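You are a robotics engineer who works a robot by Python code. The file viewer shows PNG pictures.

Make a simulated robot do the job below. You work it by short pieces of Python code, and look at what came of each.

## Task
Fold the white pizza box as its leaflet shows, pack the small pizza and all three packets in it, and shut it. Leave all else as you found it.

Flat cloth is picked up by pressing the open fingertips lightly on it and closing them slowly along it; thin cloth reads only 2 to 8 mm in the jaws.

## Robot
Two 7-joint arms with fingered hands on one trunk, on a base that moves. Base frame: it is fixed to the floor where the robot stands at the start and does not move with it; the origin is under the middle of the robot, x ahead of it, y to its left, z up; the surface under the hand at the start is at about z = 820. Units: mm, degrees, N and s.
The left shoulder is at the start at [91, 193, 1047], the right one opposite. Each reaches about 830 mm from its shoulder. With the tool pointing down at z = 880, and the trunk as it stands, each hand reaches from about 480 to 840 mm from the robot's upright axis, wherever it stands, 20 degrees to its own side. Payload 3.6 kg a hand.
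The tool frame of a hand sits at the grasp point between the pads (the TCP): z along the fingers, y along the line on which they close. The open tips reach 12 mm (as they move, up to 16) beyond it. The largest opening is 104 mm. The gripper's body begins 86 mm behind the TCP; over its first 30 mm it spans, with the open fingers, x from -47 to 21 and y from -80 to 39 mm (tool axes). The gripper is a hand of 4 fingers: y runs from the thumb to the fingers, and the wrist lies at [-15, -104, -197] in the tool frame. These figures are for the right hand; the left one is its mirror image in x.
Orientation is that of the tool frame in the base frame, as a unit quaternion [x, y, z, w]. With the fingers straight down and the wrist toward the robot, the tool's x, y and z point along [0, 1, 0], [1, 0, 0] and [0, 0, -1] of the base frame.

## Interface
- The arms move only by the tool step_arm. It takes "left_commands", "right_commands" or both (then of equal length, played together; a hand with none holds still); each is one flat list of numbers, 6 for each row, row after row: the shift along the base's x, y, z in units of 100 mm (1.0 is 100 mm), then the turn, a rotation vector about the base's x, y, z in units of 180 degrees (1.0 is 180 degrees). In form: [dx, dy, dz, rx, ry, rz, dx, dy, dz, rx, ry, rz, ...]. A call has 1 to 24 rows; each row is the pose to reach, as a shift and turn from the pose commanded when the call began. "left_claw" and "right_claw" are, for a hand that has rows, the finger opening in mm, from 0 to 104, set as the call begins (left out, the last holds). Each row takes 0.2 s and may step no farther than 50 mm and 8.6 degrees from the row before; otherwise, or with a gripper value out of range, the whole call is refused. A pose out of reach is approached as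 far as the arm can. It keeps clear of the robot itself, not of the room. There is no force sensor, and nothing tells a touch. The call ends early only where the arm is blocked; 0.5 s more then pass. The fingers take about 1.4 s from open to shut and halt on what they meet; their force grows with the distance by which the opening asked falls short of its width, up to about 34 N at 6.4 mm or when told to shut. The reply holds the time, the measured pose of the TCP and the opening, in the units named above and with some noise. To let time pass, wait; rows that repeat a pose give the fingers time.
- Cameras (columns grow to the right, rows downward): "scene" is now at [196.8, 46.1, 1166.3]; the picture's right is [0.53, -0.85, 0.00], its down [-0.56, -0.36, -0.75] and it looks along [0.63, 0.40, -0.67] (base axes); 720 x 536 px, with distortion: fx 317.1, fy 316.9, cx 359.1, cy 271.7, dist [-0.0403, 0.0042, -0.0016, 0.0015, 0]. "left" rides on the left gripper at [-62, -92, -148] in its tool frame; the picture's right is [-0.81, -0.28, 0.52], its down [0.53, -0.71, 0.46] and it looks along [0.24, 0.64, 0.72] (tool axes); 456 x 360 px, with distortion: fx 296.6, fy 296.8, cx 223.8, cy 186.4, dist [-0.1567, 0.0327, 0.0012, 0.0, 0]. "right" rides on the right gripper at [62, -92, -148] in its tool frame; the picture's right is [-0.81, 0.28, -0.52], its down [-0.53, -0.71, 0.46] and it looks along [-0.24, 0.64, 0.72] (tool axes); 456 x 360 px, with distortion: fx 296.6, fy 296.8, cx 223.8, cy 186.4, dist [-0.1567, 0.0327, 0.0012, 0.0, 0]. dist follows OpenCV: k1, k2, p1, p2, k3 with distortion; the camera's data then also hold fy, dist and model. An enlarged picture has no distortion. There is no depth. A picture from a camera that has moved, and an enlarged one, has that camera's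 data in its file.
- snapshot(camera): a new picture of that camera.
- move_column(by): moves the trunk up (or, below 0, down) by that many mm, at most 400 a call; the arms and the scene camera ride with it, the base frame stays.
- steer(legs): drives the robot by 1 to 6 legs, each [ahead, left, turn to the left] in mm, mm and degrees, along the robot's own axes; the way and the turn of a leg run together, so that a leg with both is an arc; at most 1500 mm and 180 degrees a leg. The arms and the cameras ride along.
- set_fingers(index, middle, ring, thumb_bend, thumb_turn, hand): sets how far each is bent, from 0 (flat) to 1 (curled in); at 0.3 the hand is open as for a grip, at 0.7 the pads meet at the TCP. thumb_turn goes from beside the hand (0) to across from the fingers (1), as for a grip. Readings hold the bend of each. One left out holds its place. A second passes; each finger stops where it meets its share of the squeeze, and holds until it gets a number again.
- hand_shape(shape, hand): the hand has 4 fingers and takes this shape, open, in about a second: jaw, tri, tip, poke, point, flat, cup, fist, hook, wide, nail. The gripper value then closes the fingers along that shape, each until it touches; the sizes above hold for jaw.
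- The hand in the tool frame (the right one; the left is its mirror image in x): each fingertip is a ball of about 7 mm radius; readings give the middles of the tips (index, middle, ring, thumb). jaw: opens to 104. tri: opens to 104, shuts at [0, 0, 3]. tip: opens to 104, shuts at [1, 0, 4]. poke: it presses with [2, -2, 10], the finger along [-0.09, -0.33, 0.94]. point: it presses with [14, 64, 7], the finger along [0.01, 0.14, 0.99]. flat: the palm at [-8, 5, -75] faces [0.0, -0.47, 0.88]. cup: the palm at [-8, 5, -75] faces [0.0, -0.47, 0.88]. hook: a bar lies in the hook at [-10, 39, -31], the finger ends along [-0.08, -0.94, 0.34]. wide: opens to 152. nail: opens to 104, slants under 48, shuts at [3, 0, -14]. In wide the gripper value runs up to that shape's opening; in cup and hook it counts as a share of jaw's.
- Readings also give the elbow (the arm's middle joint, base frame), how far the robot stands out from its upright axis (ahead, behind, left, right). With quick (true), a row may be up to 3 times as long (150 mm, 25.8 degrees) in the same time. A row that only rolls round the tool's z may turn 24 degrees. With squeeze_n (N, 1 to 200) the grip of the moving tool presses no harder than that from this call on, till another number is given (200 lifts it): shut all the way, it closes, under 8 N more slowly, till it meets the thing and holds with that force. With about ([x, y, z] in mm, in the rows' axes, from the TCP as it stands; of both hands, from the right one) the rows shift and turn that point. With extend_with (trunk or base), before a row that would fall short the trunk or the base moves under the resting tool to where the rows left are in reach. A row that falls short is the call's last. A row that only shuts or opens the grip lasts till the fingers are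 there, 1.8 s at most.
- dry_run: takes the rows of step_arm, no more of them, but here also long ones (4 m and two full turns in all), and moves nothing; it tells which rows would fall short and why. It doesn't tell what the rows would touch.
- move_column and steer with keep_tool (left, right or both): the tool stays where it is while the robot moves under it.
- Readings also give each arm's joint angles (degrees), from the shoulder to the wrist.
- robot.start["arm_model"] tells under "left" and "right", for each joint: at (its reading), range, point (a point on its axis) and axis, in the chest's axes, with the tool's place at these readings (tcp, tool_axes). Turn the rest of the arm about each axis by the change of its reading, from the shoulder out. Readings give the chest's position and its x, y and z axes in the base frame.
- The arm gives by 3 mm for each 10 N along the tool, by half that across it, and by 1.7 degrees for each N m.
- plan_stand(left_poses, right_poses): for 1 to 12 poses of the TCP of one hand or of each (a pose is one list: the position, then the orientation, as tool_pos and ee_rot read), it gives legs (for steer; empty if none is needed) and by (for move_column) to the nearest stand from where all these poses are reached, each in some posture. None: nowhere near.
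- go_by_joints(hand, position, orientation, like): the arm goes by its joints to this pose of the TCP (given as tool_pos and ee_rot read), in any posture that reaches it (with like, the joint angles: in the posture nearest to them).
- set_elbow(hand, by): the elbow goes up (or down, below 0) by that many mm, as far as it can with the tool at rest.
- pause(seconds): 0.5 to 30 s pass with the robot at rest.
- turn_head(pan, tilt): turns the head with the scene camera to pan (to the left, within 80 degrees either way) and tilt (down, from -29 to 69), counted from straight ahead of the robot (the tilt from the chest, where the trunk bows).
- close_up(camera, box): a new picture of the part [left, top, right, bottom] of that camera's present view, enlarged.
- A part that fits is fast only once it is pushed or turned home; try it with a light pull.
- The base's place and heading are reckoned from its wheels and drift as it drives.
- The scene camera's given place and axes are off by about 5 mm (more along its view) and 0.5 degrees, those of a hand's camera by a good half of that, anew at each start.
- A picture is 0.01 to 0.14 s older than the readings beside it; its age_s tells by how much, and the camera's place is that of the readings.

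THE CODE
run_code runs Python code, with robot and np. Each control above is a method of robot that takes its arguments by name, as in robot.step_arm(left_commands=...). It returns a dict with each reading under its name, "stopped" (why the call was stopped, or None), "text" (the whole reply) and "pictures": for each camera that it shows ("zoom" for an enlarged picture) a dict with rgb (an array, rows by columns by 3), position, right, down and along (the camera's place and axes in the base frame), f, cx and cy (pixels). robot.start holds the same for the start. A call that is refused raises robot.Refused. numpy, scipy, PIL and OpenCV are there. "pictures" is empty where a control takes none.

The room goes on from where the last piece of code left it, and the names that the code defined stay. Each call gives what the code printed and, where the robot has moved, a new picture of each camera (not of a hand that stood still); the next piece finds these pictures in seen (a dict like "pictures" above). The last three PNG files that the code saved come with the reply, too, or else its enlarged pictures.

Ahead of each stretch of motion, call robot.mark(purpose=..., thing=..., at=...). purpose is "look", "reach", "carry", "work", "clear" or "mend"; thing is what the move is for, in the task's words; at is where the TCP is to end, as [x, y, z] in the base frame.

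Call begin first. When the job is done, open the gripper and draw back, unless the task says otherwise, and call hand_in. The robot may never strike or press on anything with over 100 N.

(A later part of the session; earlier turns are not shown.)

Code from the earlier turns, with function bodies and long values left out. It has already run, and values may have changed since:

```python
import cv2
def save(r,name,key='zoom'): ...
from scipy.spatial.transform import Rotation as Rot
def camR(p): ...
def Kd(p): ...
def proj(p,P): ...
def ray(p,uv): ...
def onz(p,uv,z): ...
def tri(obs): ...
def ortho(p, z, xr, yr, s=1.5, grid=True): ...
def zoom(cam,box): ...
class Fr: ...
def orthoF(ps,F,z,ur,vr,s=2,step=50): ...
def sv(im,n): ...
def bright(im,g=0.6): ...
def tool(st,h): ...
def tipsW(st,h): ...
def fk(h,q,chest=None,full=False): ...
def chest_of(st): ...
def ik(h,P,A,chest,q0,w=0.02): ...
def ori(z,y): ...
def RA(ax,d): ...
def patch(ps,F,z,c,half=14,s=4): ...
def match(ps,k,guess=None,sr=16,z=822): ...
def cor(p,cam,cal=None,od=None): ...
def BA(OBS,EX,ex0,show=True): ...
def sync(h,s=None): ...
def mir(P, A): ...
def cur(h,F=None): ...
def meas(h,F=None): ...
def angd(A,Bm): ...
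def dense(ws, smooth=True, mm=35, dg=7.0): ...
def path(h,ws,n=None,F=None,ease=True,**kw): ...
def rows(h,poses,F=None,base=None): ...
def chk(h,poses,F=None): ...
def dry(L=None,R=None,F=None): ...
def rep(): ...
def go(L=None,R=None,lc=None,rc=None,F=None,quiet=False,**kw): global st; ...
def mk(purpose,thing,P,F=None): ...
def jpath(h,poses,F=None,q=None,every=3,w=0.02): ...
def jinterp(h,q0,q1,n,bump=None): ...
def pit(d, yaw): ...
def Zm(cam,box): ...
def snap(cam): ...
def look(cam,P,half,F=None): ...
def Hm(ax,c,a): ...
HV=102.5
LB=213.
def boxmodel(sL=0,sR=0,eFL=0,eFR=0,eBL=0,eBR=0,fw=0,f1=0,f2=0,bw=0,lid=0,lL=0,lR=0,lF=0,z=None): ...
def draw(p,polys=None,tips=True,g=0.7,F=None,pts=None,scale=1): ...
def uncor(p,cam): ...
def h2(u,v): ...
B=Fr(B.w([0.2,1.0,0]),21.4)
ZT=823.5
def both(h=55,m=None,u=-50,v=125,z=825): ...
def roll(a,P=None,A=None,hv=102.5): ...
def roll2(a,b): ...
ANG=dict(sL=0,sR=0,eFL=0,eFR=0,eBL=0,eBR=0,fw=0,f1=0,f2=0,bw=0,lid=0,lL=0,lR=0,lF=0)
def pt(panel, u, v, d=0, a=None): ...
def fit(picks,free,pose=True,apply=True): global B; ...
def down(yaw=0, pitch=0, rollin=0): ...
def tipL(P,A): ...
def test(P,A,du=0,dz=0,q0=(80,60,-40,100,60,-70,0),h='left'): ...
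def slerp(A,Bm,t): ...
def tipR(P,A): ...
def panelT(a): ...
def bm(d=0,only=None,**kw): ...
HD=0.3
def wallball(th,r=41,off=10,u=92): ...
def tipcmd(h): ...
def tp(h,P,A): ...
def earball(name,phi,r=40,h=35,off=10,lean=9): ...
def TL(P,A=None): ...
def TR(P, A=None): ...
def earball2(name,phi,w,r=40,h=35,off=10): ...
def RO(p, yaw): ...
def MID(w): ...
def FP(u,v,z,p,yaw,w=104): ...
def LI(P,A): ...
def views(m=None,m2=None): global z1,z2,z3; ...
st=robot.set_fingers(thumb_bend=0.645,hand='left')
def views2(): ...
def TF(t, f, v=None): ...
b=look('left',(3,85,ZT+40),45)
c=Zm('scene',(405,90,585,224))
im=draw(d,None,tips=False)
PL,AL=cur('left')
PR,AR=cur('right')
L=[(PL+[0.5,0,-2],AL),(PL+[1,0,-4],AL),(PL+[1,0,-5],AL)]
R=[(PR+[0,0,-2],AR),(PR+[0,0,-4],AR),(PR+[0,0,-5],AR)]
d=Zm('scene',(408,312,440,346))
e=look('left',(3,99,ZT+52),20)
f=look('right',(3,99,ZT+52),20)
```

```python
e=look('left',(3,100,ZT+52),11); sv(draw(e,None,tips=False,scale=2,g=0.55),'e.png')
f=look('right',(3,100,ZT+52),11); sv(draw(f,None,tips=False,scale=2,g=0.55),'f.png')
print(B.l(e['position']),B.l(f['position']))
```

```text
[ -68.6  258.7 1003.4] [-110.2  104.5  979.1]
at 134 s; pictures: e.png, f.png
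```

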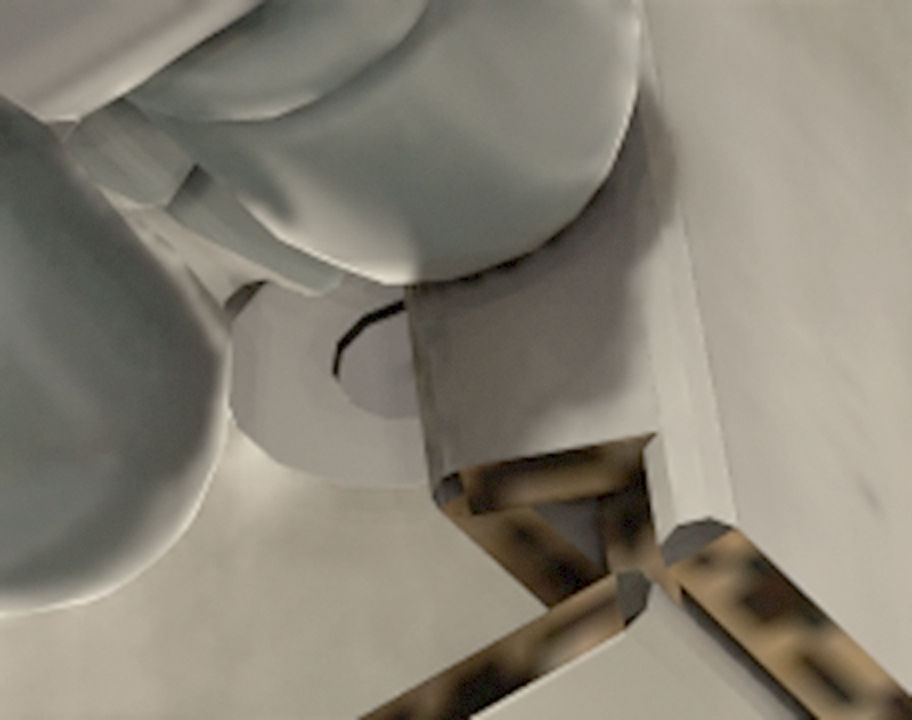

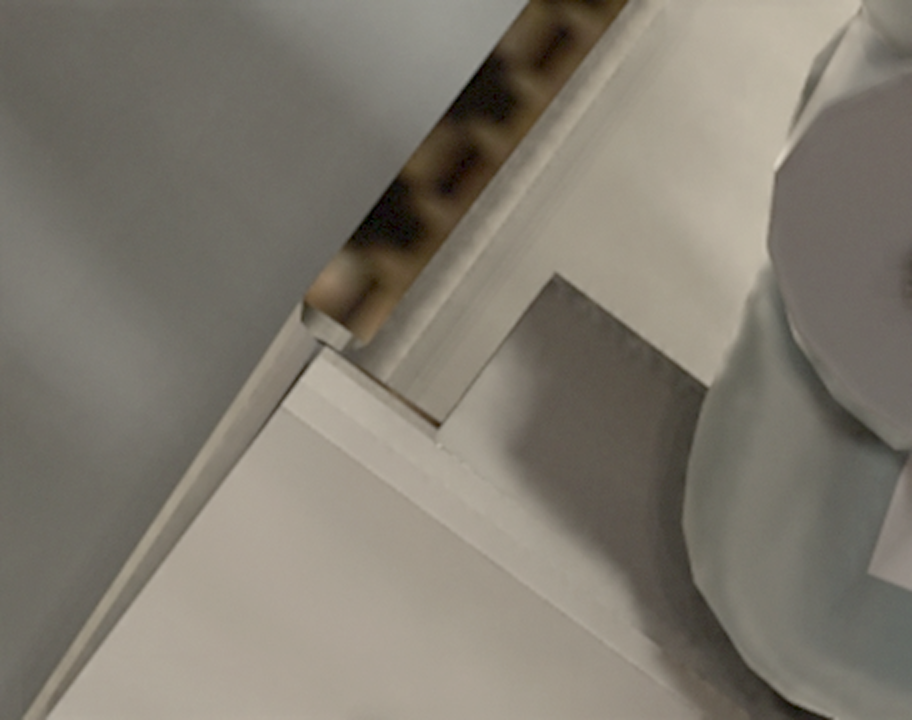

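```python
def onv(p,uv,v,ax=1):
    r=B.R.T@ray(p,uv)[0]; o=B.l(p['position']); return o+r*(v-o[ax])/r[ax]
def s2(x): return ((np.array(x)-0.5)/2)
X1,r1=tri([(e,s2((655,435))),(f,s2((440,428)))]); X2,r2=tri([(e,s2((438,482))),(f,s2((556,274)))]); X3,r3=tri([(e,s2((737,530))),(f,s2((283,405)))])
print(B.l(X1),r1,B.l(X2),r2,B.l(X3),r3)
v=B.l(X1)[1]
for nm,uv in dict(s0=(655,435),s1=(460,475),cap=(445,490),sb1=(475,515),sb0=(640,490),iwo=(440,505),iwo2=(550,605),iwi=(530,505),iwi2=(605,570)).items():
    print(nm,(onv(e,s2(uv),v)-[0,0,ZT]).round(1))
for nm,uv in dict(fwo=(737,530),fwi=(665,570),fwtop=(705,518),fwo2=(912,705),fwi2=(812,720),sw=(625,627),sw2=(470,720)).items():
    print(nm,(onv(e,s2(uv),v+4.5)-[0,0,ZT]).round(1))
```

```text
[  1.2 100.3 871.8] [2.1094861056946392, 2.109486105694584] [  7.4 100.1 874.4] [2.067903881917313, 2.067903881917367] [ -0.4 104.5 870.4] [1.9534286899694084, 1.9534286899694226]
s0 [  0.1 100.3  46.3]
s1 [  5.7 100.3  48.8]
cap [  6.4 100.3  48.6]
sb1 [  6.3 100.3  47.1]
sb0 [  1.8 100.3  44.7]
iwo [  6.9 100.3  48.2]
iwo2 [  6.8 100.3  42.4]
iwi [  4.8 100.3  46.4]
iwi2 [  4.6 100.3  42.6]
fwo [ -1.5 104.8  45.2]
fwi [  1.1 104.8  45.3]
fwtop [ -1.1 104.8  46.3]
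fwo2 [ -1.6 104.8  35.4]
fwi2 [  1.2 104.8  36.9]
sw [  3.4 104.8  44. ]
sw2 [  9.3 104.8  43.9]
at 134 s; pictures: none, as the robot has not moved
```

```python
print(st['text'])
print(robot.start['text'] if 'text' in robot.start else None)
```

```text
t: 134.4
left_tool_pos: [306.7, 439.7, 875.3]
left_ee_rot: [0.964, 0.251, 0.023, 0.081]
left_grip_width: 91.8
left_shape: jaw
left_bend: [0.35, 0.35, 0.35, 0.34, 0.98]
left_fingertips: [[-6.3, 54.0, 2.8], [11.2, 51.7, 3.9], [26.7, 53.4, -0.2], [-0.4, -52.7, 2.4]]
left_joint angles: [72.5, 41.7, -31.7, 98.8, 90.6, -79.8, -45.4]
left_elbow: [-16.1, 595.2, 956.3]
right_tool_pos: [338.4, 358.0, 842.3]
right_ee_rot: [0.503, 0.863, 0.048, 0.027]
right_grip_width: 11.5
right_shape: jaw
right_bend: [0.68, 0.68, 0.69, 0.67, 1.0]
right_fingertips: [[2.6, 11.9, 2.8], [-9.9, 10.9, 2.7], [-26.9, 10.8, -1.2], [-1.0, -5.7, 0.3]]
right_joint angles: [49.6, -11.7, -30.7, 113.0, 163.9, 93.7, -163.6]
right_elbow: [103.5, 103.2, 843.0]
left joints allow a turn about the tool's z of: [140.0, -110.0]
right joints allow a turn about the tool's z of: [20.0, 0.0]
trunk travel left (down, up): [-356.0, 181.0]
robot x, y, heading: [-126.8, 139.9, 20.1]
stands out: [559.0, 272.0, 467.0, 260.0]
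chest position: [-65.7, 161.7, 1133.9]
chest axes: [[0.8016, 0.2986, -0.518], [-0.349, 0.9371, 0.0], [0.4854, 0.1807, 0.8554]]
head pan, tilt: [0.1, 40.1]
t: 0.0
left_tool_pos: [385.3, 374.9, 1042.4]
left_ee_rot: [0.707, 0.707, 0.001, 0.0]
left_grip_width: 103.8
left_shape: jaw
left_bend: [0.3, 0.3, 0.3, 0.3, 0.97]
left_fingertips: [[-5.9, 57.8, 2.7], [10.6, 58.9, 4.4], [28.3, 59.7, 0.1], [-0.4, -58.6, 1.9]]
left_joint angles: [43.0, 83.3, 41.3, 123.7, 91.6, -102.9, 30.0]
left_elbow: [112.8, 506.4, 1032.2]
right_tool_pos: [559.4, -51.6, 1044.9]
right_ee_rot: [0.707, 0.707, 0.0, 0.0]
right_grip_width: 103.7
right_shape: jaw
right_bend: [0.3, 0.3, 0.3, 0.3, 0.97]
right_fingertips: [[5.3, 58.1, 2.9], [-10.8, 59.1, 3.9], [-27.9, 58.4, -0.3], [-0.3, -59.2, 2.0]]
right_joint angles: [124.3, 20.8, -50.5, 99.8, 55.5, -115.2, 58.4]
right_elbow: [393.0, -281.9, 1060.0]
trunk travel left (down, up): [-275.0, 261.0]
robot x, y, heading: [0.9, 1.1, 0.1]
stands out: [635.0, 288.0, 572.0, 355.0]
chest position: [75.2, 1.0, 1058.6]
chest axes: [[0.8142, 0.0, -0.5806], [0.0, 1.0, 0.0], [0.5806, 0.0, 0.8142]]
head pan, tilt: [32.2, 41.8]
at 134 s; pictures: none, as the robot has not moved
```

```python
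PL,AL=cur('left'); PR,AR=cur('right')
mk('work','inner front wall, tabs into slots',PL+[0,0,-7])
L=[(PL+[0,0,-2],AL),(PL+[0,0,-5],AL),(PL+[0,0,-7],AL)]
R=[(PR+[0,0,0],AR),(PR+[0,0,-1],AR),(PR+[0,0,-1],AR)]
go(L,R,rc=0,squeeze_n=16)
print(st['text'][:200])
print(np.array([B.l(t) for t in tipsW(st,'left')]).round(1))
print(np.array([B.l(t) for t in tipsW(st,'right')]).round(1))
d=Zm('scene',(408,312,440,346)); sv(draw(d,None,tips=False),'d.png')
e=look('left',(3,100,ZT+50),14); sv(draw(e,None,tips=False,scale=2,g=0.55),'e.png')
f=look('right',(3,99,ZT+52),25); sv(draw(f,None,tips=False),'f.png')
```

```text
left P [  4.8 142.1 873.9] err [-1.  -0.4 12.8] 2.8 w 91.6 q [ 72  42 -31  98  91 -79 -47] el [-230.  422.  955.]
right P [  0.1  55.6 842. ] err [-0.3 -0.4  5.5] 0.5 w 13.1 q [  50  -12  -31  113  164   94 -163] el [-319.  -79.  843.]
t: 135.5
left_tool_pos: [307.0, 438.3, 873.9]
left_ee_rot: [0.963, 0.251, 0.026, 0.09]
left_grip_width: 91.6
left_shape: jaw
left_bend: [0.35, 0.35, 0.35, 0.34, 0.98]
left_fingertips: [[-6.3, 54.0, 2.
[[  3.   88.2 881.2]
 [ 20.2  91.7 879.8]
 [ 35.7  92.1 884.2]
 [  0.1 193.3 861.7]]
[[ 12.4  62.4 840.6]
 [ 13.2  46.7 840.6]
 [ 12.2  30.7 842.9]
 [ -7.   54.5 839.9]]
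at 135 s; pictures: scene, d.png, e.png, f.png
```

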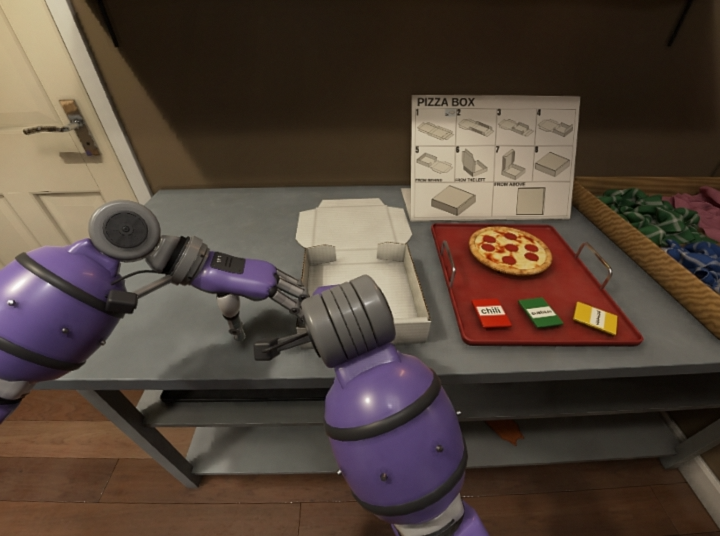

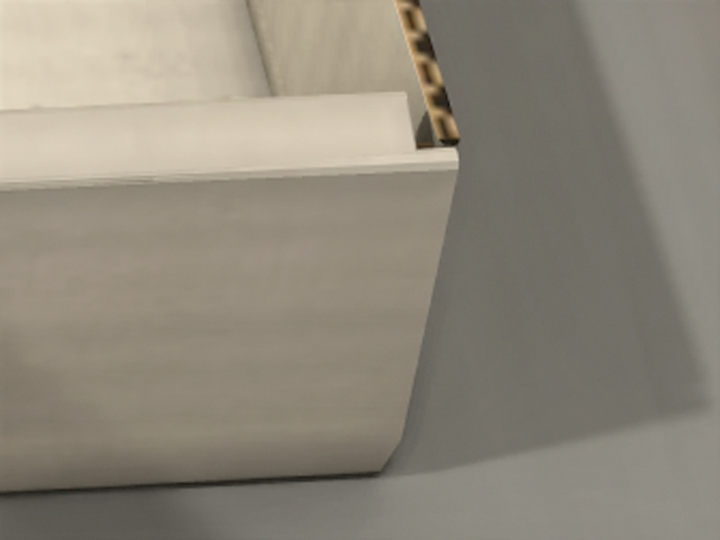

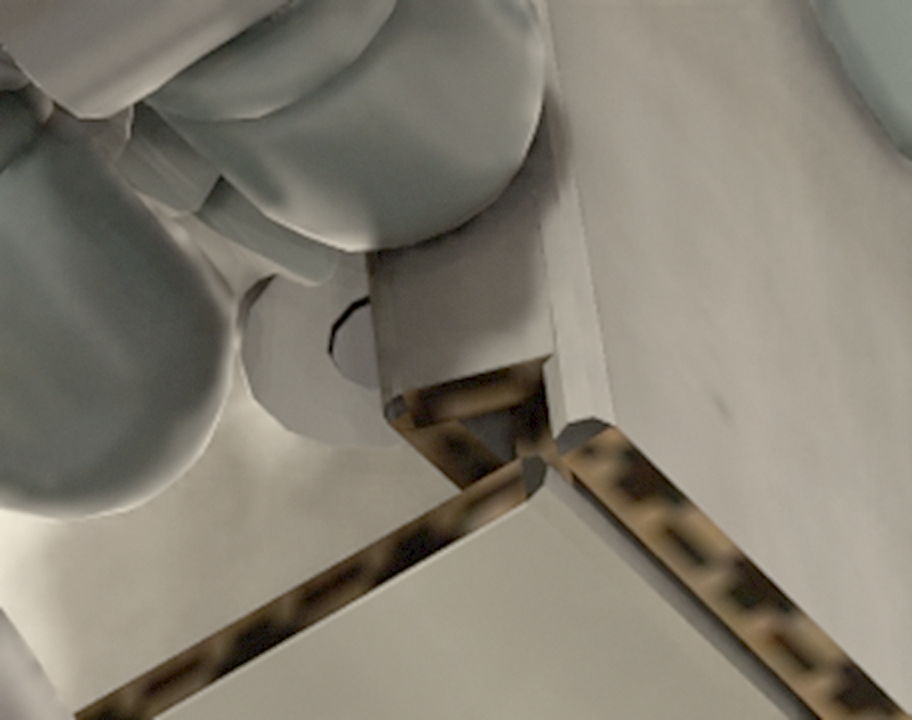

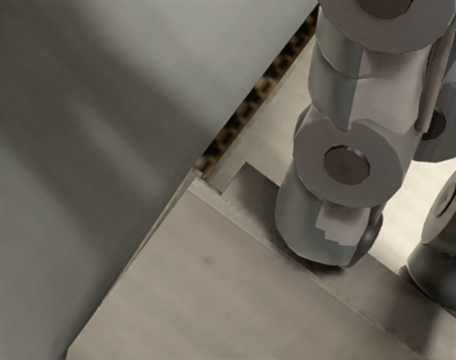

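```python
PL,AL=cur('left'); PR,AR=cur('right')
mk('work','inner front wall, check that the tabs hold',PL+[0,0,10])
L=[(PL+[0,0,z],AL) for z in(1,3,5,7,9,10)]
R=[(PR+[u,0,z],AR) for u,z in((1,3),(3,5.5),(5,6),(6,6),(6,6),(6,6))]
go(L,R,rc=28,squeeze_n=200)
print(np.array([B.l(t) for t in tipsW(st,'left')]).round(1))
print(np.array([B.l(t) for t in tipsW(st,'right')]).round(1))
d=Zm('scene',(408,312,440,346)); sv(draw(d,None,tips=False),'d.png')
e=look('left',(3,100,ZT+50),14); sv(draw(e,None,tips=False,scale=2,g=0.55),'e.png')
f=look('right',(3,79,ZT+45),40); sv(draw(f,None,tips=False,scale=2),'f.png')
```

```text
left P [  6.2 141.5 875.7] err [ 0.5 -1.1  4.6] 1.3 w 91.5 q [ 73  42 -32  99  90 -80 -45] el [-222.  419.  955.]
right P [  7.3  54.9 844. ] err [ 0.9 -1.2  1.5] 0.1 w 29.3 q [  51  -12  -30  112  164   94 -164] el [-315.  -75.  843.]
[[  4.6  90.4 879.8]
 [ 21.9  91.  880.2]
 [ 37.4  91.3 884.6]
 [  1.4 192.9 864.8]]
[[ 28.1  62.6 842.5]
 [ 29.6  45.4 841.7]
 [ 31.1  30.2 846.5]
 [-14.8  52.1 838.3]]
at 137 s; pictures: scene, right, d.png, e.png, f.png
```

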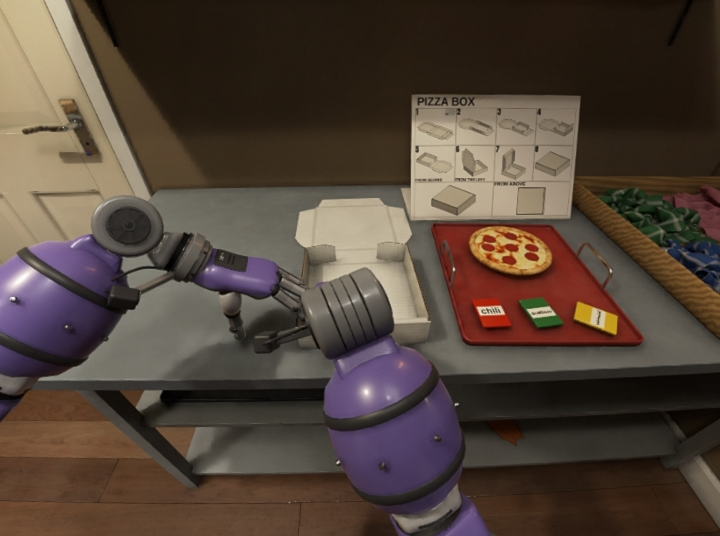

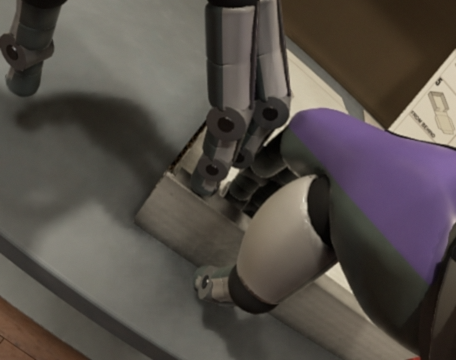

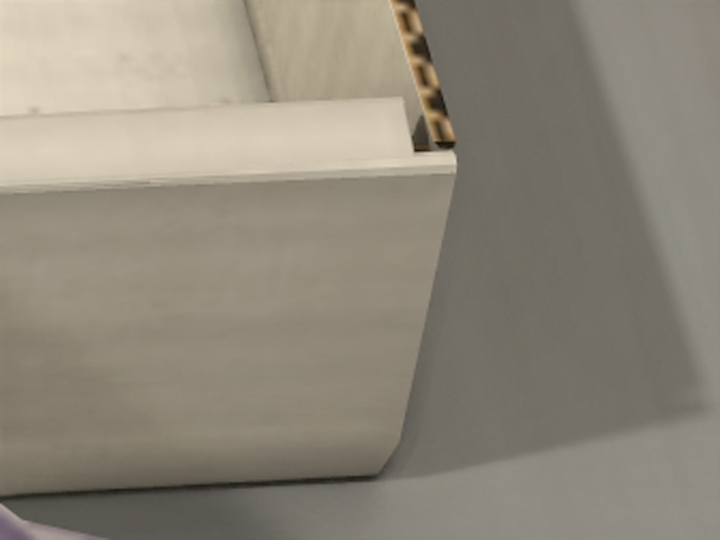

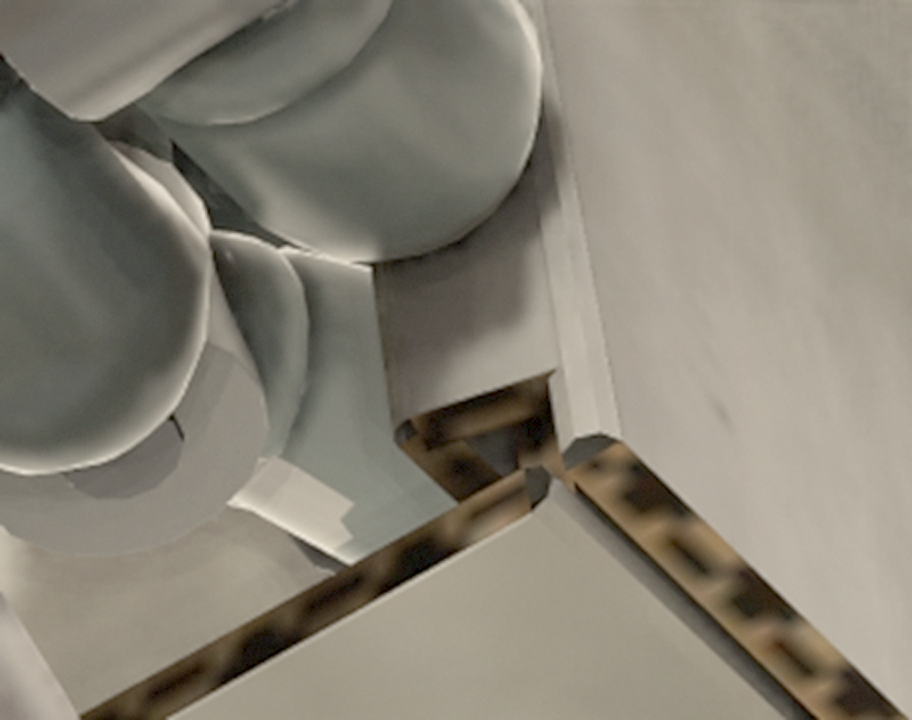

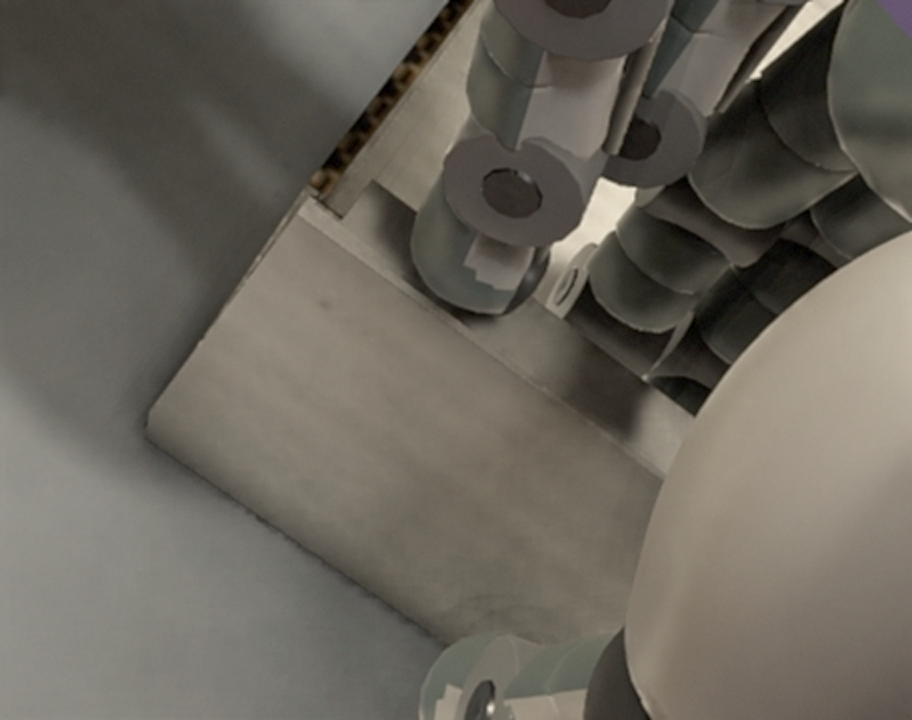

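```python
PL,AL=cur('left'); PR,AR=cur('right')
mk('work','inner front wall, tabs home',PL+[0,0,-8])
L=[(PL+[0.5,0,z],AL) for z in(-3,-6,-8)]
go(L,None)
print(np.array([B.l(t) for t in tipsW(st,'left')]).round(1))
d=Zm('scene',(408,312,440,346)); sv(draw(d,None,tips=False),'d.png')
e=look('left',(3,100,ZT+50),14); sv(draw(e,None,tips=False,scale=2,g=0.55),'e.png')
```

```text
left P [  7.4 142.6 874.3] err [ 1.1  0.  11.2] 2.5 w 92.3 q [ 72  42 -31  98  91 -79 -46] el [-227.  418.  953.]
right P [  6.5  55.9 844.1] err [ 0.  -0.2  1.6] 0.1 w 29.3 q [  51  -12  -30  112  164   94 -164] el [-315.  -75.  843.]
[[  6.3  89.6 880.9]
 [ 23.   92.2 879.9]
 [ 38.5  92.6 884.3]
 [  2.6 193.8 862.3]]
at 138 s; pictures: scene, d.png, e.png
```

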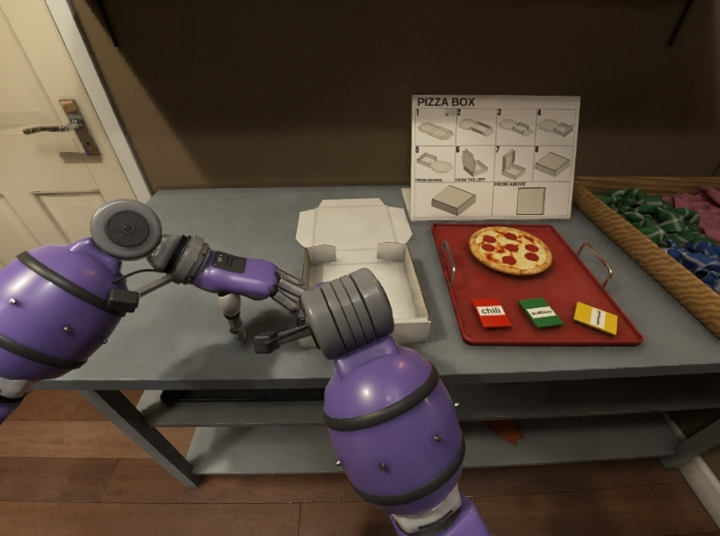

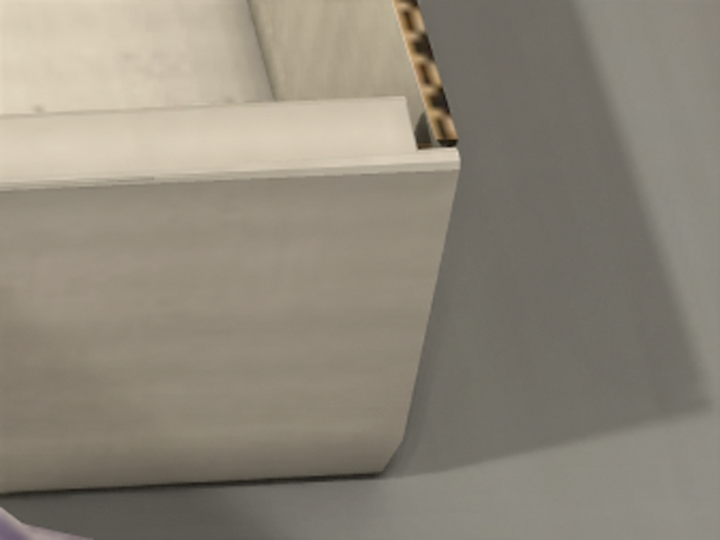

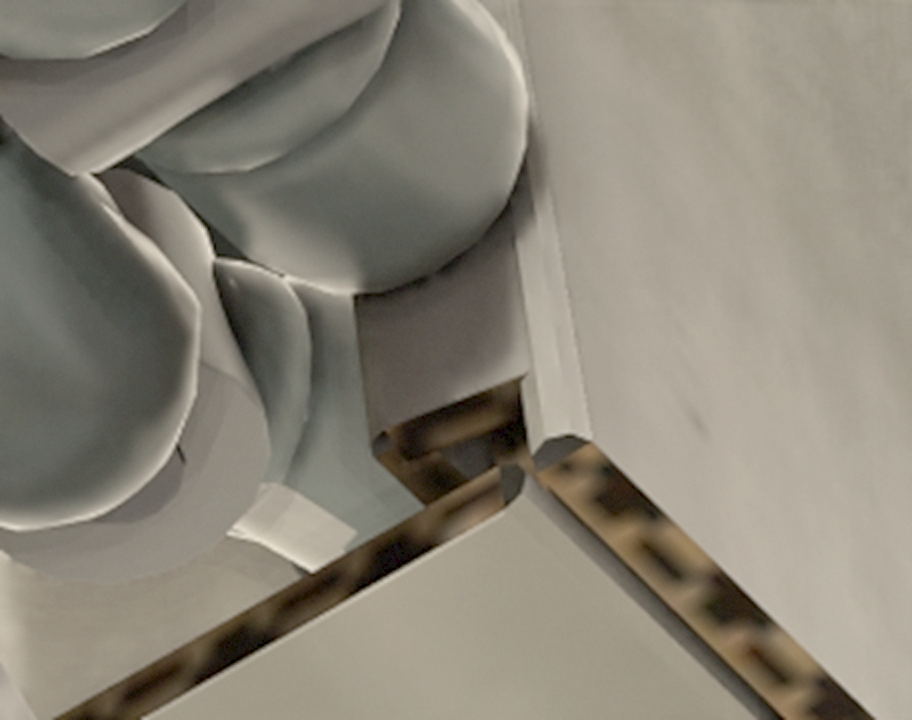

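```python
am=robot.start['arm_model']
print(am['left'])
print(B.l(np.array(st['chest position'])))
```

```text
{'at': [43.02, 83.29, 41.3, 123.69, 91.59, -102.93, 29.96], 'range': [[-66.0, 170.0], [-23.0, 147.0], [-147.0, 147.0], [2.0, 144.0], [-164.0, 164.0], [-115.0, 115.0], [-172.0, 172.0]], 'point': [[20.0, 124.6, 0.0], [20.0, 192.6, 0.0], [27.5, 285.6, -8.0], [47.8, 504.7, 2.3], [55.2, 485.2, 96.7], [63.2, 389.9, 267.6], [115.6, 389.9, 251.0]], 'axis': [[0.0, -1.0, 0.0], [0.7311, 0.0, 0.6823], [-0.0797, -0.9932, 0.0854], [0.9916, -0.0877, -0.0952], [-0.0407, 0.4868, -0.8726], [-0.1503, -0.8663, -0.4763], [-0.9536, 0.0, 0.3009]], 'slides': [False, False, False, False, False, False, False], 'tcp': [262.7, 374.9, 167.6], 'tool_axes': [[0.0, 1.0, 0.0], [0.8143, 0.0, 0.5805], [0.5805, 0.0, -0.8143]]}
[-450.2   46.5 1133.5]
at 138 s; pictures: none, as the robot has not moved
```

```python
def camof(h,P,A):
    s=-1 if h=='left' else 1
    pos=np.array(P,float)+A@np.array([62*s,-92,-148.])
    r=A@np.array([-0.81,0.28*s,-0.52*s]); d=A@np.array([-0.53*s,-0.71,0.46]); al=A@np.array([-0.24*s,0.64,0.72])
    return pos,r,d,al
def vis(h,P,A,X):
    pos,r,d,al=camof(h,P,A); X=np.array(X,float)-pos; z=X@al
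    return np.c_[224+296*(X@r)/z,186+296*(X@d)/z].round(),pos.round()
PL,AL=cur('left'); print(PL,AL.round(2))
for P in[(120,170,ZT+120),(150,170,ZT+120),(150,190,ZT+110)]:
  for A in(AL,down(90,8,0),down(90,20,0),down(100,10,0)):
    print(P,vis('left',P,A,[(7,56,ZT),(7,-56,ZT),(7,90,ZT)])[0].ravel(),vis('left',P,A,[(7,56,ZT)])[1])
print(B.l(np.array([-126.8,139.9,0])))
jpath('left',path('left',[((150,170,ZT+120),AL)]))
```

```text
[  6.3 142.6 863.1] [[ 1.   0.1  0. ]
 [ 0.1 -1.  -0.1]
 [ 0.   0.1 -1. ]]
(120, 170, 943.5) [367. 158. 325. 104. 384. 180.] [  48.  276. 1077.]
(120, 170, 943.5) [353. 157. 309. 109. 371. 177.] [  58.  282. 1077.]
(120, 170, 943.5) [373. 185. 330. 143. 391. 203.] [  58.  307. 1051.]
(120, 170, 943.5) [330. 163. 282. 127. 350. 178.] [  79.  295. 1073.]
(150, 170, 943.5) [396. 142. 348.  91. 417. 164.] [  78.  276. 1077.]
(150, 170, 943.5) [379. 141. 329.  96. 401. 160.] [  88.  282. 1077.]
(150, 170, 943.5) [400. 169. 350. 130. 422. 186.] [  88.  307. 1051.]
(150, 170, 943.5) [352. 146. 299. 113. 374. 160.] [ 109.  295. 1073.]
(150, 190, 933.5) [384. 125. 339.  78. 402. 144.] [  78.  296. 1067.]
(150, 190, 933.5) [366. 125. 319.  84. 386. 142.] [  88.  302. 1067.]
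(150, 190, 933.5) [386. 153. 341. 119. 406. 168.] [  88.  327. 1041.]
(150, 190, 933.5) [337. 133. 289. 103. 358. 145.] [ 109.  315. 1063.]
[-513.6   49.9    0. ]
0 [ 76.  39. -33.  93.  89. -82. -47.] 0.0 0.0 [-211.  408.  963.]
3 [ 92.  31. -35.  68.  90. -89. -57.] 0.0 0.0 [-157.  367. 1010.]
5 [104.  24. -37.  45.  88. -92. -67.] 0.0 0.0 [-127.  330. 1059.]
at 138 s; pictures: none, as the robot has not moved
```

```python
PL,AL=cur('left')
tgt=((165,135,ZT+125),down(100,10,0))
mk('clear','front wall',tgt[0])
L=path('left',[(PL+[2,3,30],AL),((50,150,ZT+105),AL),tgt])
dry(L)
go(L,None,lc=92)
a=look('left',(7,0,ZT+15),100); sv(draw(a,None,tips=False,scale=2,g=0.6),'a.png')
e=look('left',(7,70,ZT+20),40); sv(draw(e,None,tips=False,scale=2,g=0.55),'e.png')
d=Zm('scene',(408,312,440,346)); sv(draw(d,None,tips=False),'d.png')
```

```text
left hand would fall short: row 7 (row 7: the arm is stretched; short by 15.0 mm and 2.0 degrees; no clear posture reaches the last pose from here; it does with the base 100.0 mm ahead and 0.0 to the left; it does with the tool turned by [26.0, -15.0, 4.0] degrees about the base axes; with extend_with the robot looks for a place from which the rows are in reach)
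left fingertips at the last pose, as now bent (base frame): [[462.0, 446.0, 954.0], [479.0, 451.0, 954.0], [494.0, 455.0, 958.0], [442.0, 549.0, 936.0]]
STOPPED t: 140.3
left_tool_pos: [440.4, 493.7, 949.1]
left_ee_rot: [0.987, 0.138, 0.012, 0.084]
left_grip_width: 94.0
left_shape: jaw
left_bend: [0.35, 0.35, 0.34, 0.33, 0.97]
left_fingertips: [[-5.6, 53.0, 3.1], [11.4, 52.9, 3.3], [26.6, 54.8, 1.3], [0.0, -54.1, 3.5]]
left_joint angles: [116.9, 10.1, -34.3, 10.6, 82.0, -99.4, -92.6]
left_elbow: [158.3, 492.2, 1127.6]
left hand out of reach, approached as far as the arm can: row 7 (row 7: the arm is stretched; short by 15.0 mm and 2.0 degrees)
right_tool_pos: [346.0, 359.8, 843.2]
right_ee_rot: [0.503, 0.863, 0.045, 0.027]
right_grip_width: 29.3
right_shape: jaw
right_bend: [0.6, 0.59, 0.6, 0.58, 1.0]
right_fingertips: [[5.8, 21.1, 3.8], [-11.4, 21.0, 4.5], [-26.7, 21.7, -0.2], [-0.8, -22.7, 3.3]]
right_joint angles: [50.1, -12.5, -29.7, 111.6, 163.8, 93.2, -164.4]
right_elbow: [103.2, 107.1, 848.6]
left joints allow a turn about the tool's z of: [0.0, 0.0]
trunk travel left (down, up): [-356.0, 181.0]
robot x, y, heading: [-126.8, 140.0, 20.1]
stands out: [714.0, 271.0, 348.0, 260.0]
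chest position: [-64.6, 163.4, 1136.4]
chest axes: [[0.802, 0.2987, -0.5173], [-0.3491, 0.9371, -0.0001], [0.4847, 0.1807, 0.8558]]
head pan, tilt: [0.1, 40.1]
left P [149.1 137.4 949.1] err [-15.9   2.4   0.6] 1.5 w 94.0 q [117  10 -34  11  82 -99 -93] el [-108.  253. 1128.]
right P [  7.8  54.5 843.2] err [ 1.4 -1.5  0.7] 0.1 w 29.3 q [  50  -12  -30  112  164   93 -164] el [-318.  -75.  849.]
at 140 s; pictures: scene, left, a.png, e.png, d.png
```

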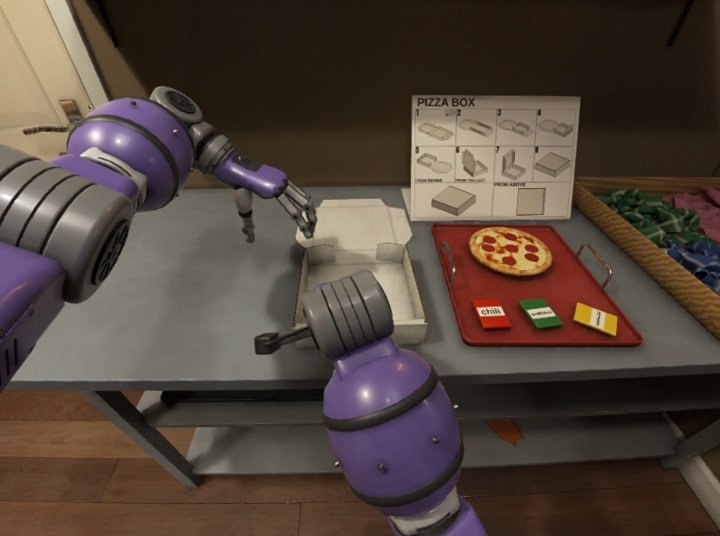

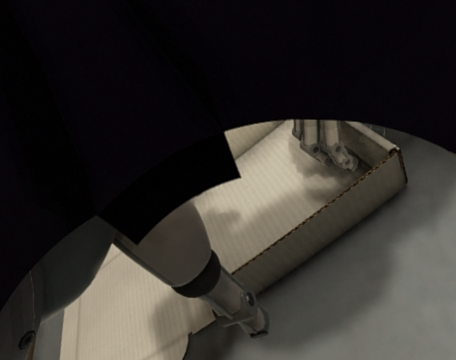

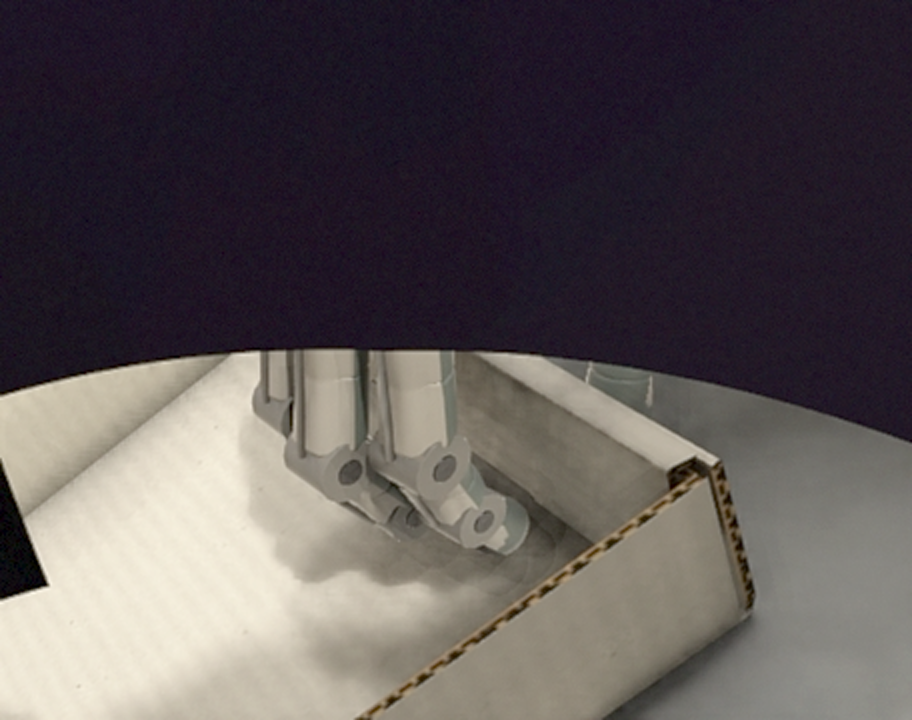

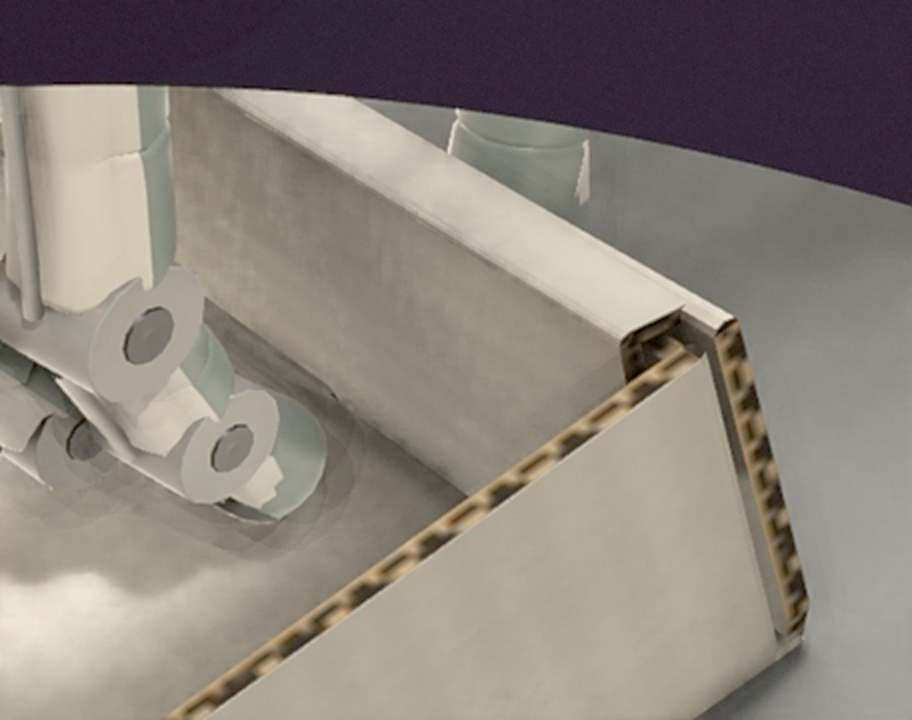

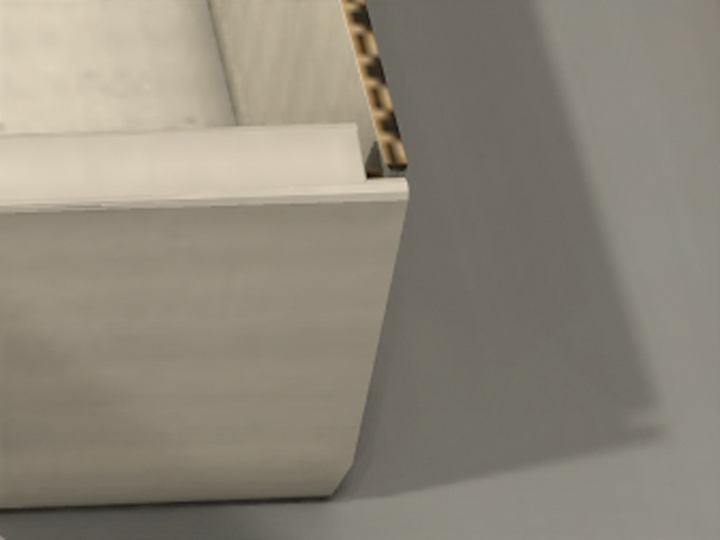

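```python
p=snap('scene')
print('leg foot',B.l(onz(p,np.array([[193,487]]),0)[0]))
for uv in[(100,389),(250,388),(520,376),(700,365)]:
    print('edge',B.l(onz(p,np.array([uv]),820.5)[0]).round())
z=Zm('scene',(60,350,320,536)); sv(bright(z['rgb'],0.6),'a.png')
z2=Zm('scene',(460,340,720,536)); sv(bright(z2['rgb'],0.6),'b.png')
r=robot.plan_stand(left_poses=[list(B.w([340,125,ZT+70]))+list(Rot.from_matrix(B.R@down(60,55,0)).as_quat())])
print(r['text'])
print(down(60,55,0).round(2), down(90,55,0).round(2))
```

```text
leg foot [ 51.7 581.5   0. ]
edge [-54. 402. 820.]
edge [-63. 175. 820.]
edge [ -72. -232.  820.]
edge [ -80. -534.  820.]
legs: [[225.0, 75.0, 0.0]]
by: 0.0
[[ 0.9  0.3  0.4]
 [ 0.5 -0.5 -0.7]
 [ 0.   0.8 -0.6]] [[ 1.   0.   0. ]
 [ 0.  -0.6 -0.8]
 [ 0.   0.8 -0.6]]
at 140 s; pictures: scene, a.png, b.png
```

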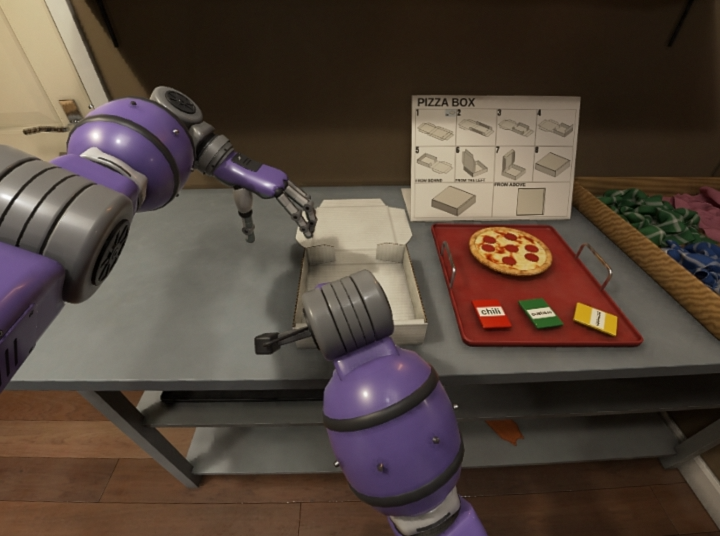

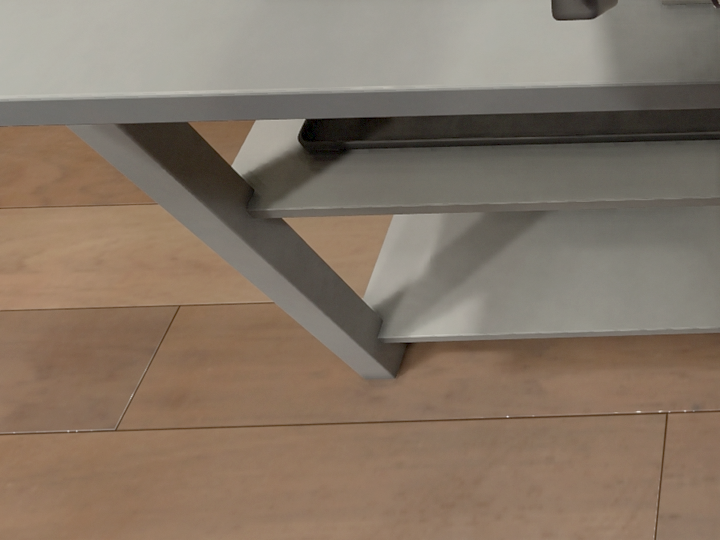

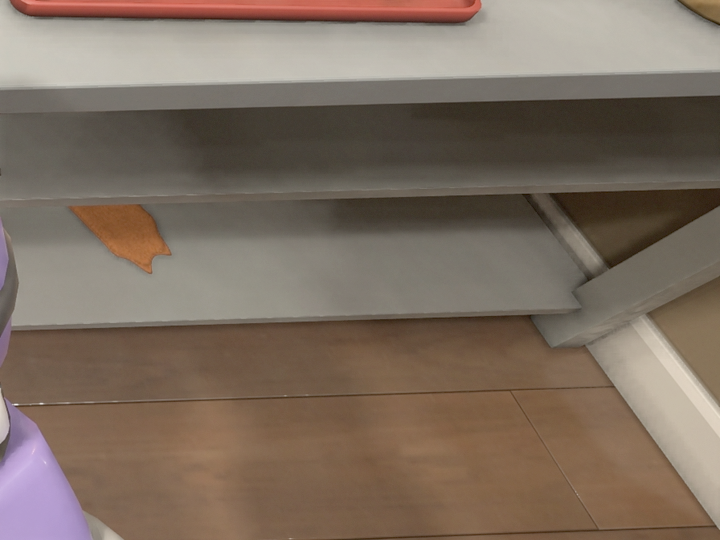

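```python
def chest_at(u,v,hd,col):
    # robot axis at box (u,v), heading hd relative to the box, column col (0..80 known)
    x=75.2+(65.3-75.2)*col/80; z=1058.6+(1134.5-1058.6)*col/80; pitch=35.5+(31.15-35.5)*col/80
    Rz=B.R@RA([0,0,1],hd)
    return B.w([u,v,0])+Rz@np.array([x,0,z]),Rz@RA([0,1,0],pitch)
VV=np.array([0,1.,0]); ZM=ZT-1.3
def lidfr(b,l):
    t=np.radians(b+l); H=np.array([213+52*np.cos(np.radians(b)),0,ZM+52*np.sin(np.radians(b))])
    return H,np.array([np.cos(t),0,np.sin(t)]),np.array([-np.sin(t),0,np.cos(t)])
def flapgrip(b,l,al,s,h,psi,extra=0):
    H,d,n=lidfr(b,l); a=np.radians(al); e=np.cos(a)*VV+np.sin(a)*n
    P=H+s*d+98.3*VV+h*e
    a=np.radians(al+extra); e=np.cos(a)*VV+np.sin(a)*n; m=-np.sin(a)*VV+np.cos(a)*n; p=np.radians(psi)
    A=ori(-e*np.cos(p)+d*np.sin(p),m)
    return P-A@np.array([0,0,3.5]),A
def seq(h,poses,ch,q0,w=0.02):
    q=np.array(q0,float)
    for P,A in poses:
        for k in range(2): q,e,er=ik(h,B.w(P),B.R@A,ch,q,w)
        pts=fk(h,q,ch,True)[2]
        print(np.round(P-[0,0,ZT]),q.round(),round(e,1),round(er,1),'el',(B.l(pts[3])-[0,0,ZT]).round(),'wr',(P+A@[15 if h=='left' else -15,-104,-197]-[0,0,ZT]).round())
    return q
for col in(80,0):
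    ch=chest_at(-324,36,-4.3,col); print('col',col)
    for psi in(5,15):
        print('psi',psi)
        seq('left',[flapgrip(20,0,25,70,22,psi,10),flapgrip(40,5,30,70,22,psi,10),flapgrip(65,15,35,70,22,psi,10),flapgrip(85,20,35,70,22,psi,10),flapgrip(45,10,35,70,22,psi,10),flapgrip(45,10,115,70,22,psi,-20)],ch,[100,20,-35,45,88,-92,-67])
    print('right')
    seq('right',[mir((185,-102,ZT+35),down(90,0)),mir((185,-102,ZT+90),down(90,0)),mir((209,0,ZT+10),down(90,0)),mir((120,0,ZT+10),RA([0,1,0],-25)@down(90,0))],ch,[80,45,-45,110,60,-80,35])
```

```text
col 80
psi 5
[323. 121.  51.] [  84.   18.   -9.   28.  111.  -95. -121.] 0.0 0.0 el [ 35. 296. 146.] wr [312. 343.  77.]
[293. 120.  91.] [  66.   22.   -3.   68.  110.  -87. -124.] 0.0 0.0 el [-28. 322.  80.] wr [258. 338. 123.]
[232. 119. 117.] [  48.   19.    7.   96.  107.  -82. -148.] 0.0 0.0 el [-105.  319.   29.] wr [167. 332. 126.]
[185. 119. 114.] [  46.   -3.   29.  103.   94. -107. -171.] 0.0 0.0 el [-125.  210.    5.] wr [122. 332.  95.]
[277. 119. 101.] [  64.    2.   24.   82.   82. -103. -125.] 0.0 0.0 el [-36. 232.  53.] wr [222. 332. 137.]
[271.  89. 106.] [  50.  -14.    5.  123.   20.  -86. -103.] 0.0 0.0 el [-107.  140.   23.] wr [101. 175. 222.]
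psi 15
[323. 121.  51.] [  72.   18.   -2.   48.  112.  -86. -119.] 0.0 0.0 el [ -5. 301.  94.] wr [280. 340.  63.]
[292. 120.  90.] [  60.   18.    3.   73.  110.  -83. -131.] 0.0 0.0 el [-51. 308.  57.] wr [235. 336.  96.]
[232. 119. 116.] [  46.   14.   11.   93.  110.  -84. -159.] 0.0 0.0 el [-114.  294.   18.] wr [163. 330.  92.]
[185. 119. 113.] [  50.  -10.   36.  101.   94. -114. -171.] 13.1 5.9 el [-109.  178.   14.] wr [133. 330.  62.]
[277. 119. 101.] [  62.   -5.   34.   84.   80. -105. -134.] 0.0 0.0 el [-46. 197.  47.] wr [204. 330. 107.]
[270.  89. 105.] [  44.  -22.    9.  124.   22.  -78. -120.] 0.0 0.0 el [-141.  103.   24.] wr [ 83. 175. 192.]
right
[185. 102.  35.] [ 90.   9. -56.  83.  75. -79. -35.] 0.0 0.0 el [  15. -210.  151.] wr [200.  -2. 232.]
[185. 102.  90.] [ 95.   9. -54.  84.  78. -84. -31.] 0.0 0.0 el [  28. -208.  177.] wr [200.  -2. 287.]
[209.   0.  10.] [ 86.  20. -51.  82.  81. -81. -48.] 0.0 0.0 el [  -6. -269.  145.] wr [ 224. -104.  207.]
[120.   0.  10.] [ 67.  34. -50. 125.  53. -70. -36.] 0.0 0.0 el [ -95. -333.   93.] wr [  50. -104.  195.]
col 0
psi 5
[323. 121.  51.] [  83.   21.   -5.   53.  112.  -91. -102.] 0.0 0.0 el [ 25. 312.  49.] wr [312. 343.  77.]
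[293. 120.  91.] [  73.   23.   -0.   79.  109.  -86. -111.] 0.0 0.0 el [-10. 327.  14.] wr [258. 338. 123.]
[232. 119. 117.] [  58.   20.    9.  105.  106.  -82. -134.] 0.0 0.0 el [-73. 322. -35.] wr [167. 332. 126.]
[185. 119. 114.] [  48.   15.   15.  113.  108.  -86. -160.] 0.0 0.0 el [-119.  302.  -63.] wr [122. 332.  95.]
[277. 119. 101.] [  68.   21.    5.   91.  102.  -84. -113.] 0.0 0.0 el [-29. 320.  -6.] wr [222. 332. 137.]
[271.  89. 106.] [ 67.   9. -10. 127.  30. -89. -73.] 0.0 0.0 el [-30. 251. -25.] wr [101. 175. 222.]
psi 15
[323. 121.  51.] [  74.   19.    1.   65.  110.  -83. -103.] 0.0 0.0 el [ -4. 309.  13.] wr [280. 340.  63.]
[292. 120.  90.] [  67.   19.    5.   84.  108.  -81. -117.] 0.0 0.0 el [-33. 313. -12.] wr [235. 336.  96.]
[232. 119. 116.] [  55.   14.   13.  103.  108.  -82. -145.] 0.0 0.0 el [-86. 295. -51.] wr [163. 330.  92.]
[185. 119. 113.] [  48.    9.   18.  108.  111.  -90. -171.] 0.0 0.0 el [-119.  274.  -69.] wr [133. 330.  62.]
[277. 119. 101.] [  63.   16.   10.   94.  102.  -81. -121.] 0.0 0.0 el [-50. 300. -29.] wr [204. 330. 107.]
[270.  89. 105.] [ 59.  -0.  -5. 130.  25. -82. -90.] 0.0 0.0 el [-70. 207. -52.] wr [ 83. 175. 192.]
right
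[185. 102.  35.] [100.   8. -52.  87.  78. -87. -28.] 0.0 0.0 el [  40. -208.  106.] wr [200.  -2. 232.]
[185. 102.  90.] [106.   7. -49.  86.  81. -91. -25.] 0.0 0.0 el [  52. -201.  138.] wr [200.  -2. 287.]
[209.   0.  10.] [ 96.  20. -47.  87.  83. -89. -40.] 0.0 0.0 el [  17. -271.   93.] wr [ 224. -104.  207.]
[120.   0.  10.] [ 80.  33. -45. 131.  60. -81. -28.] 0.0 0.0 el [ -52. -329.   44.] wr [  50. -104.  195.]
at 140 s; pictures: none, as the robot has not moved
```

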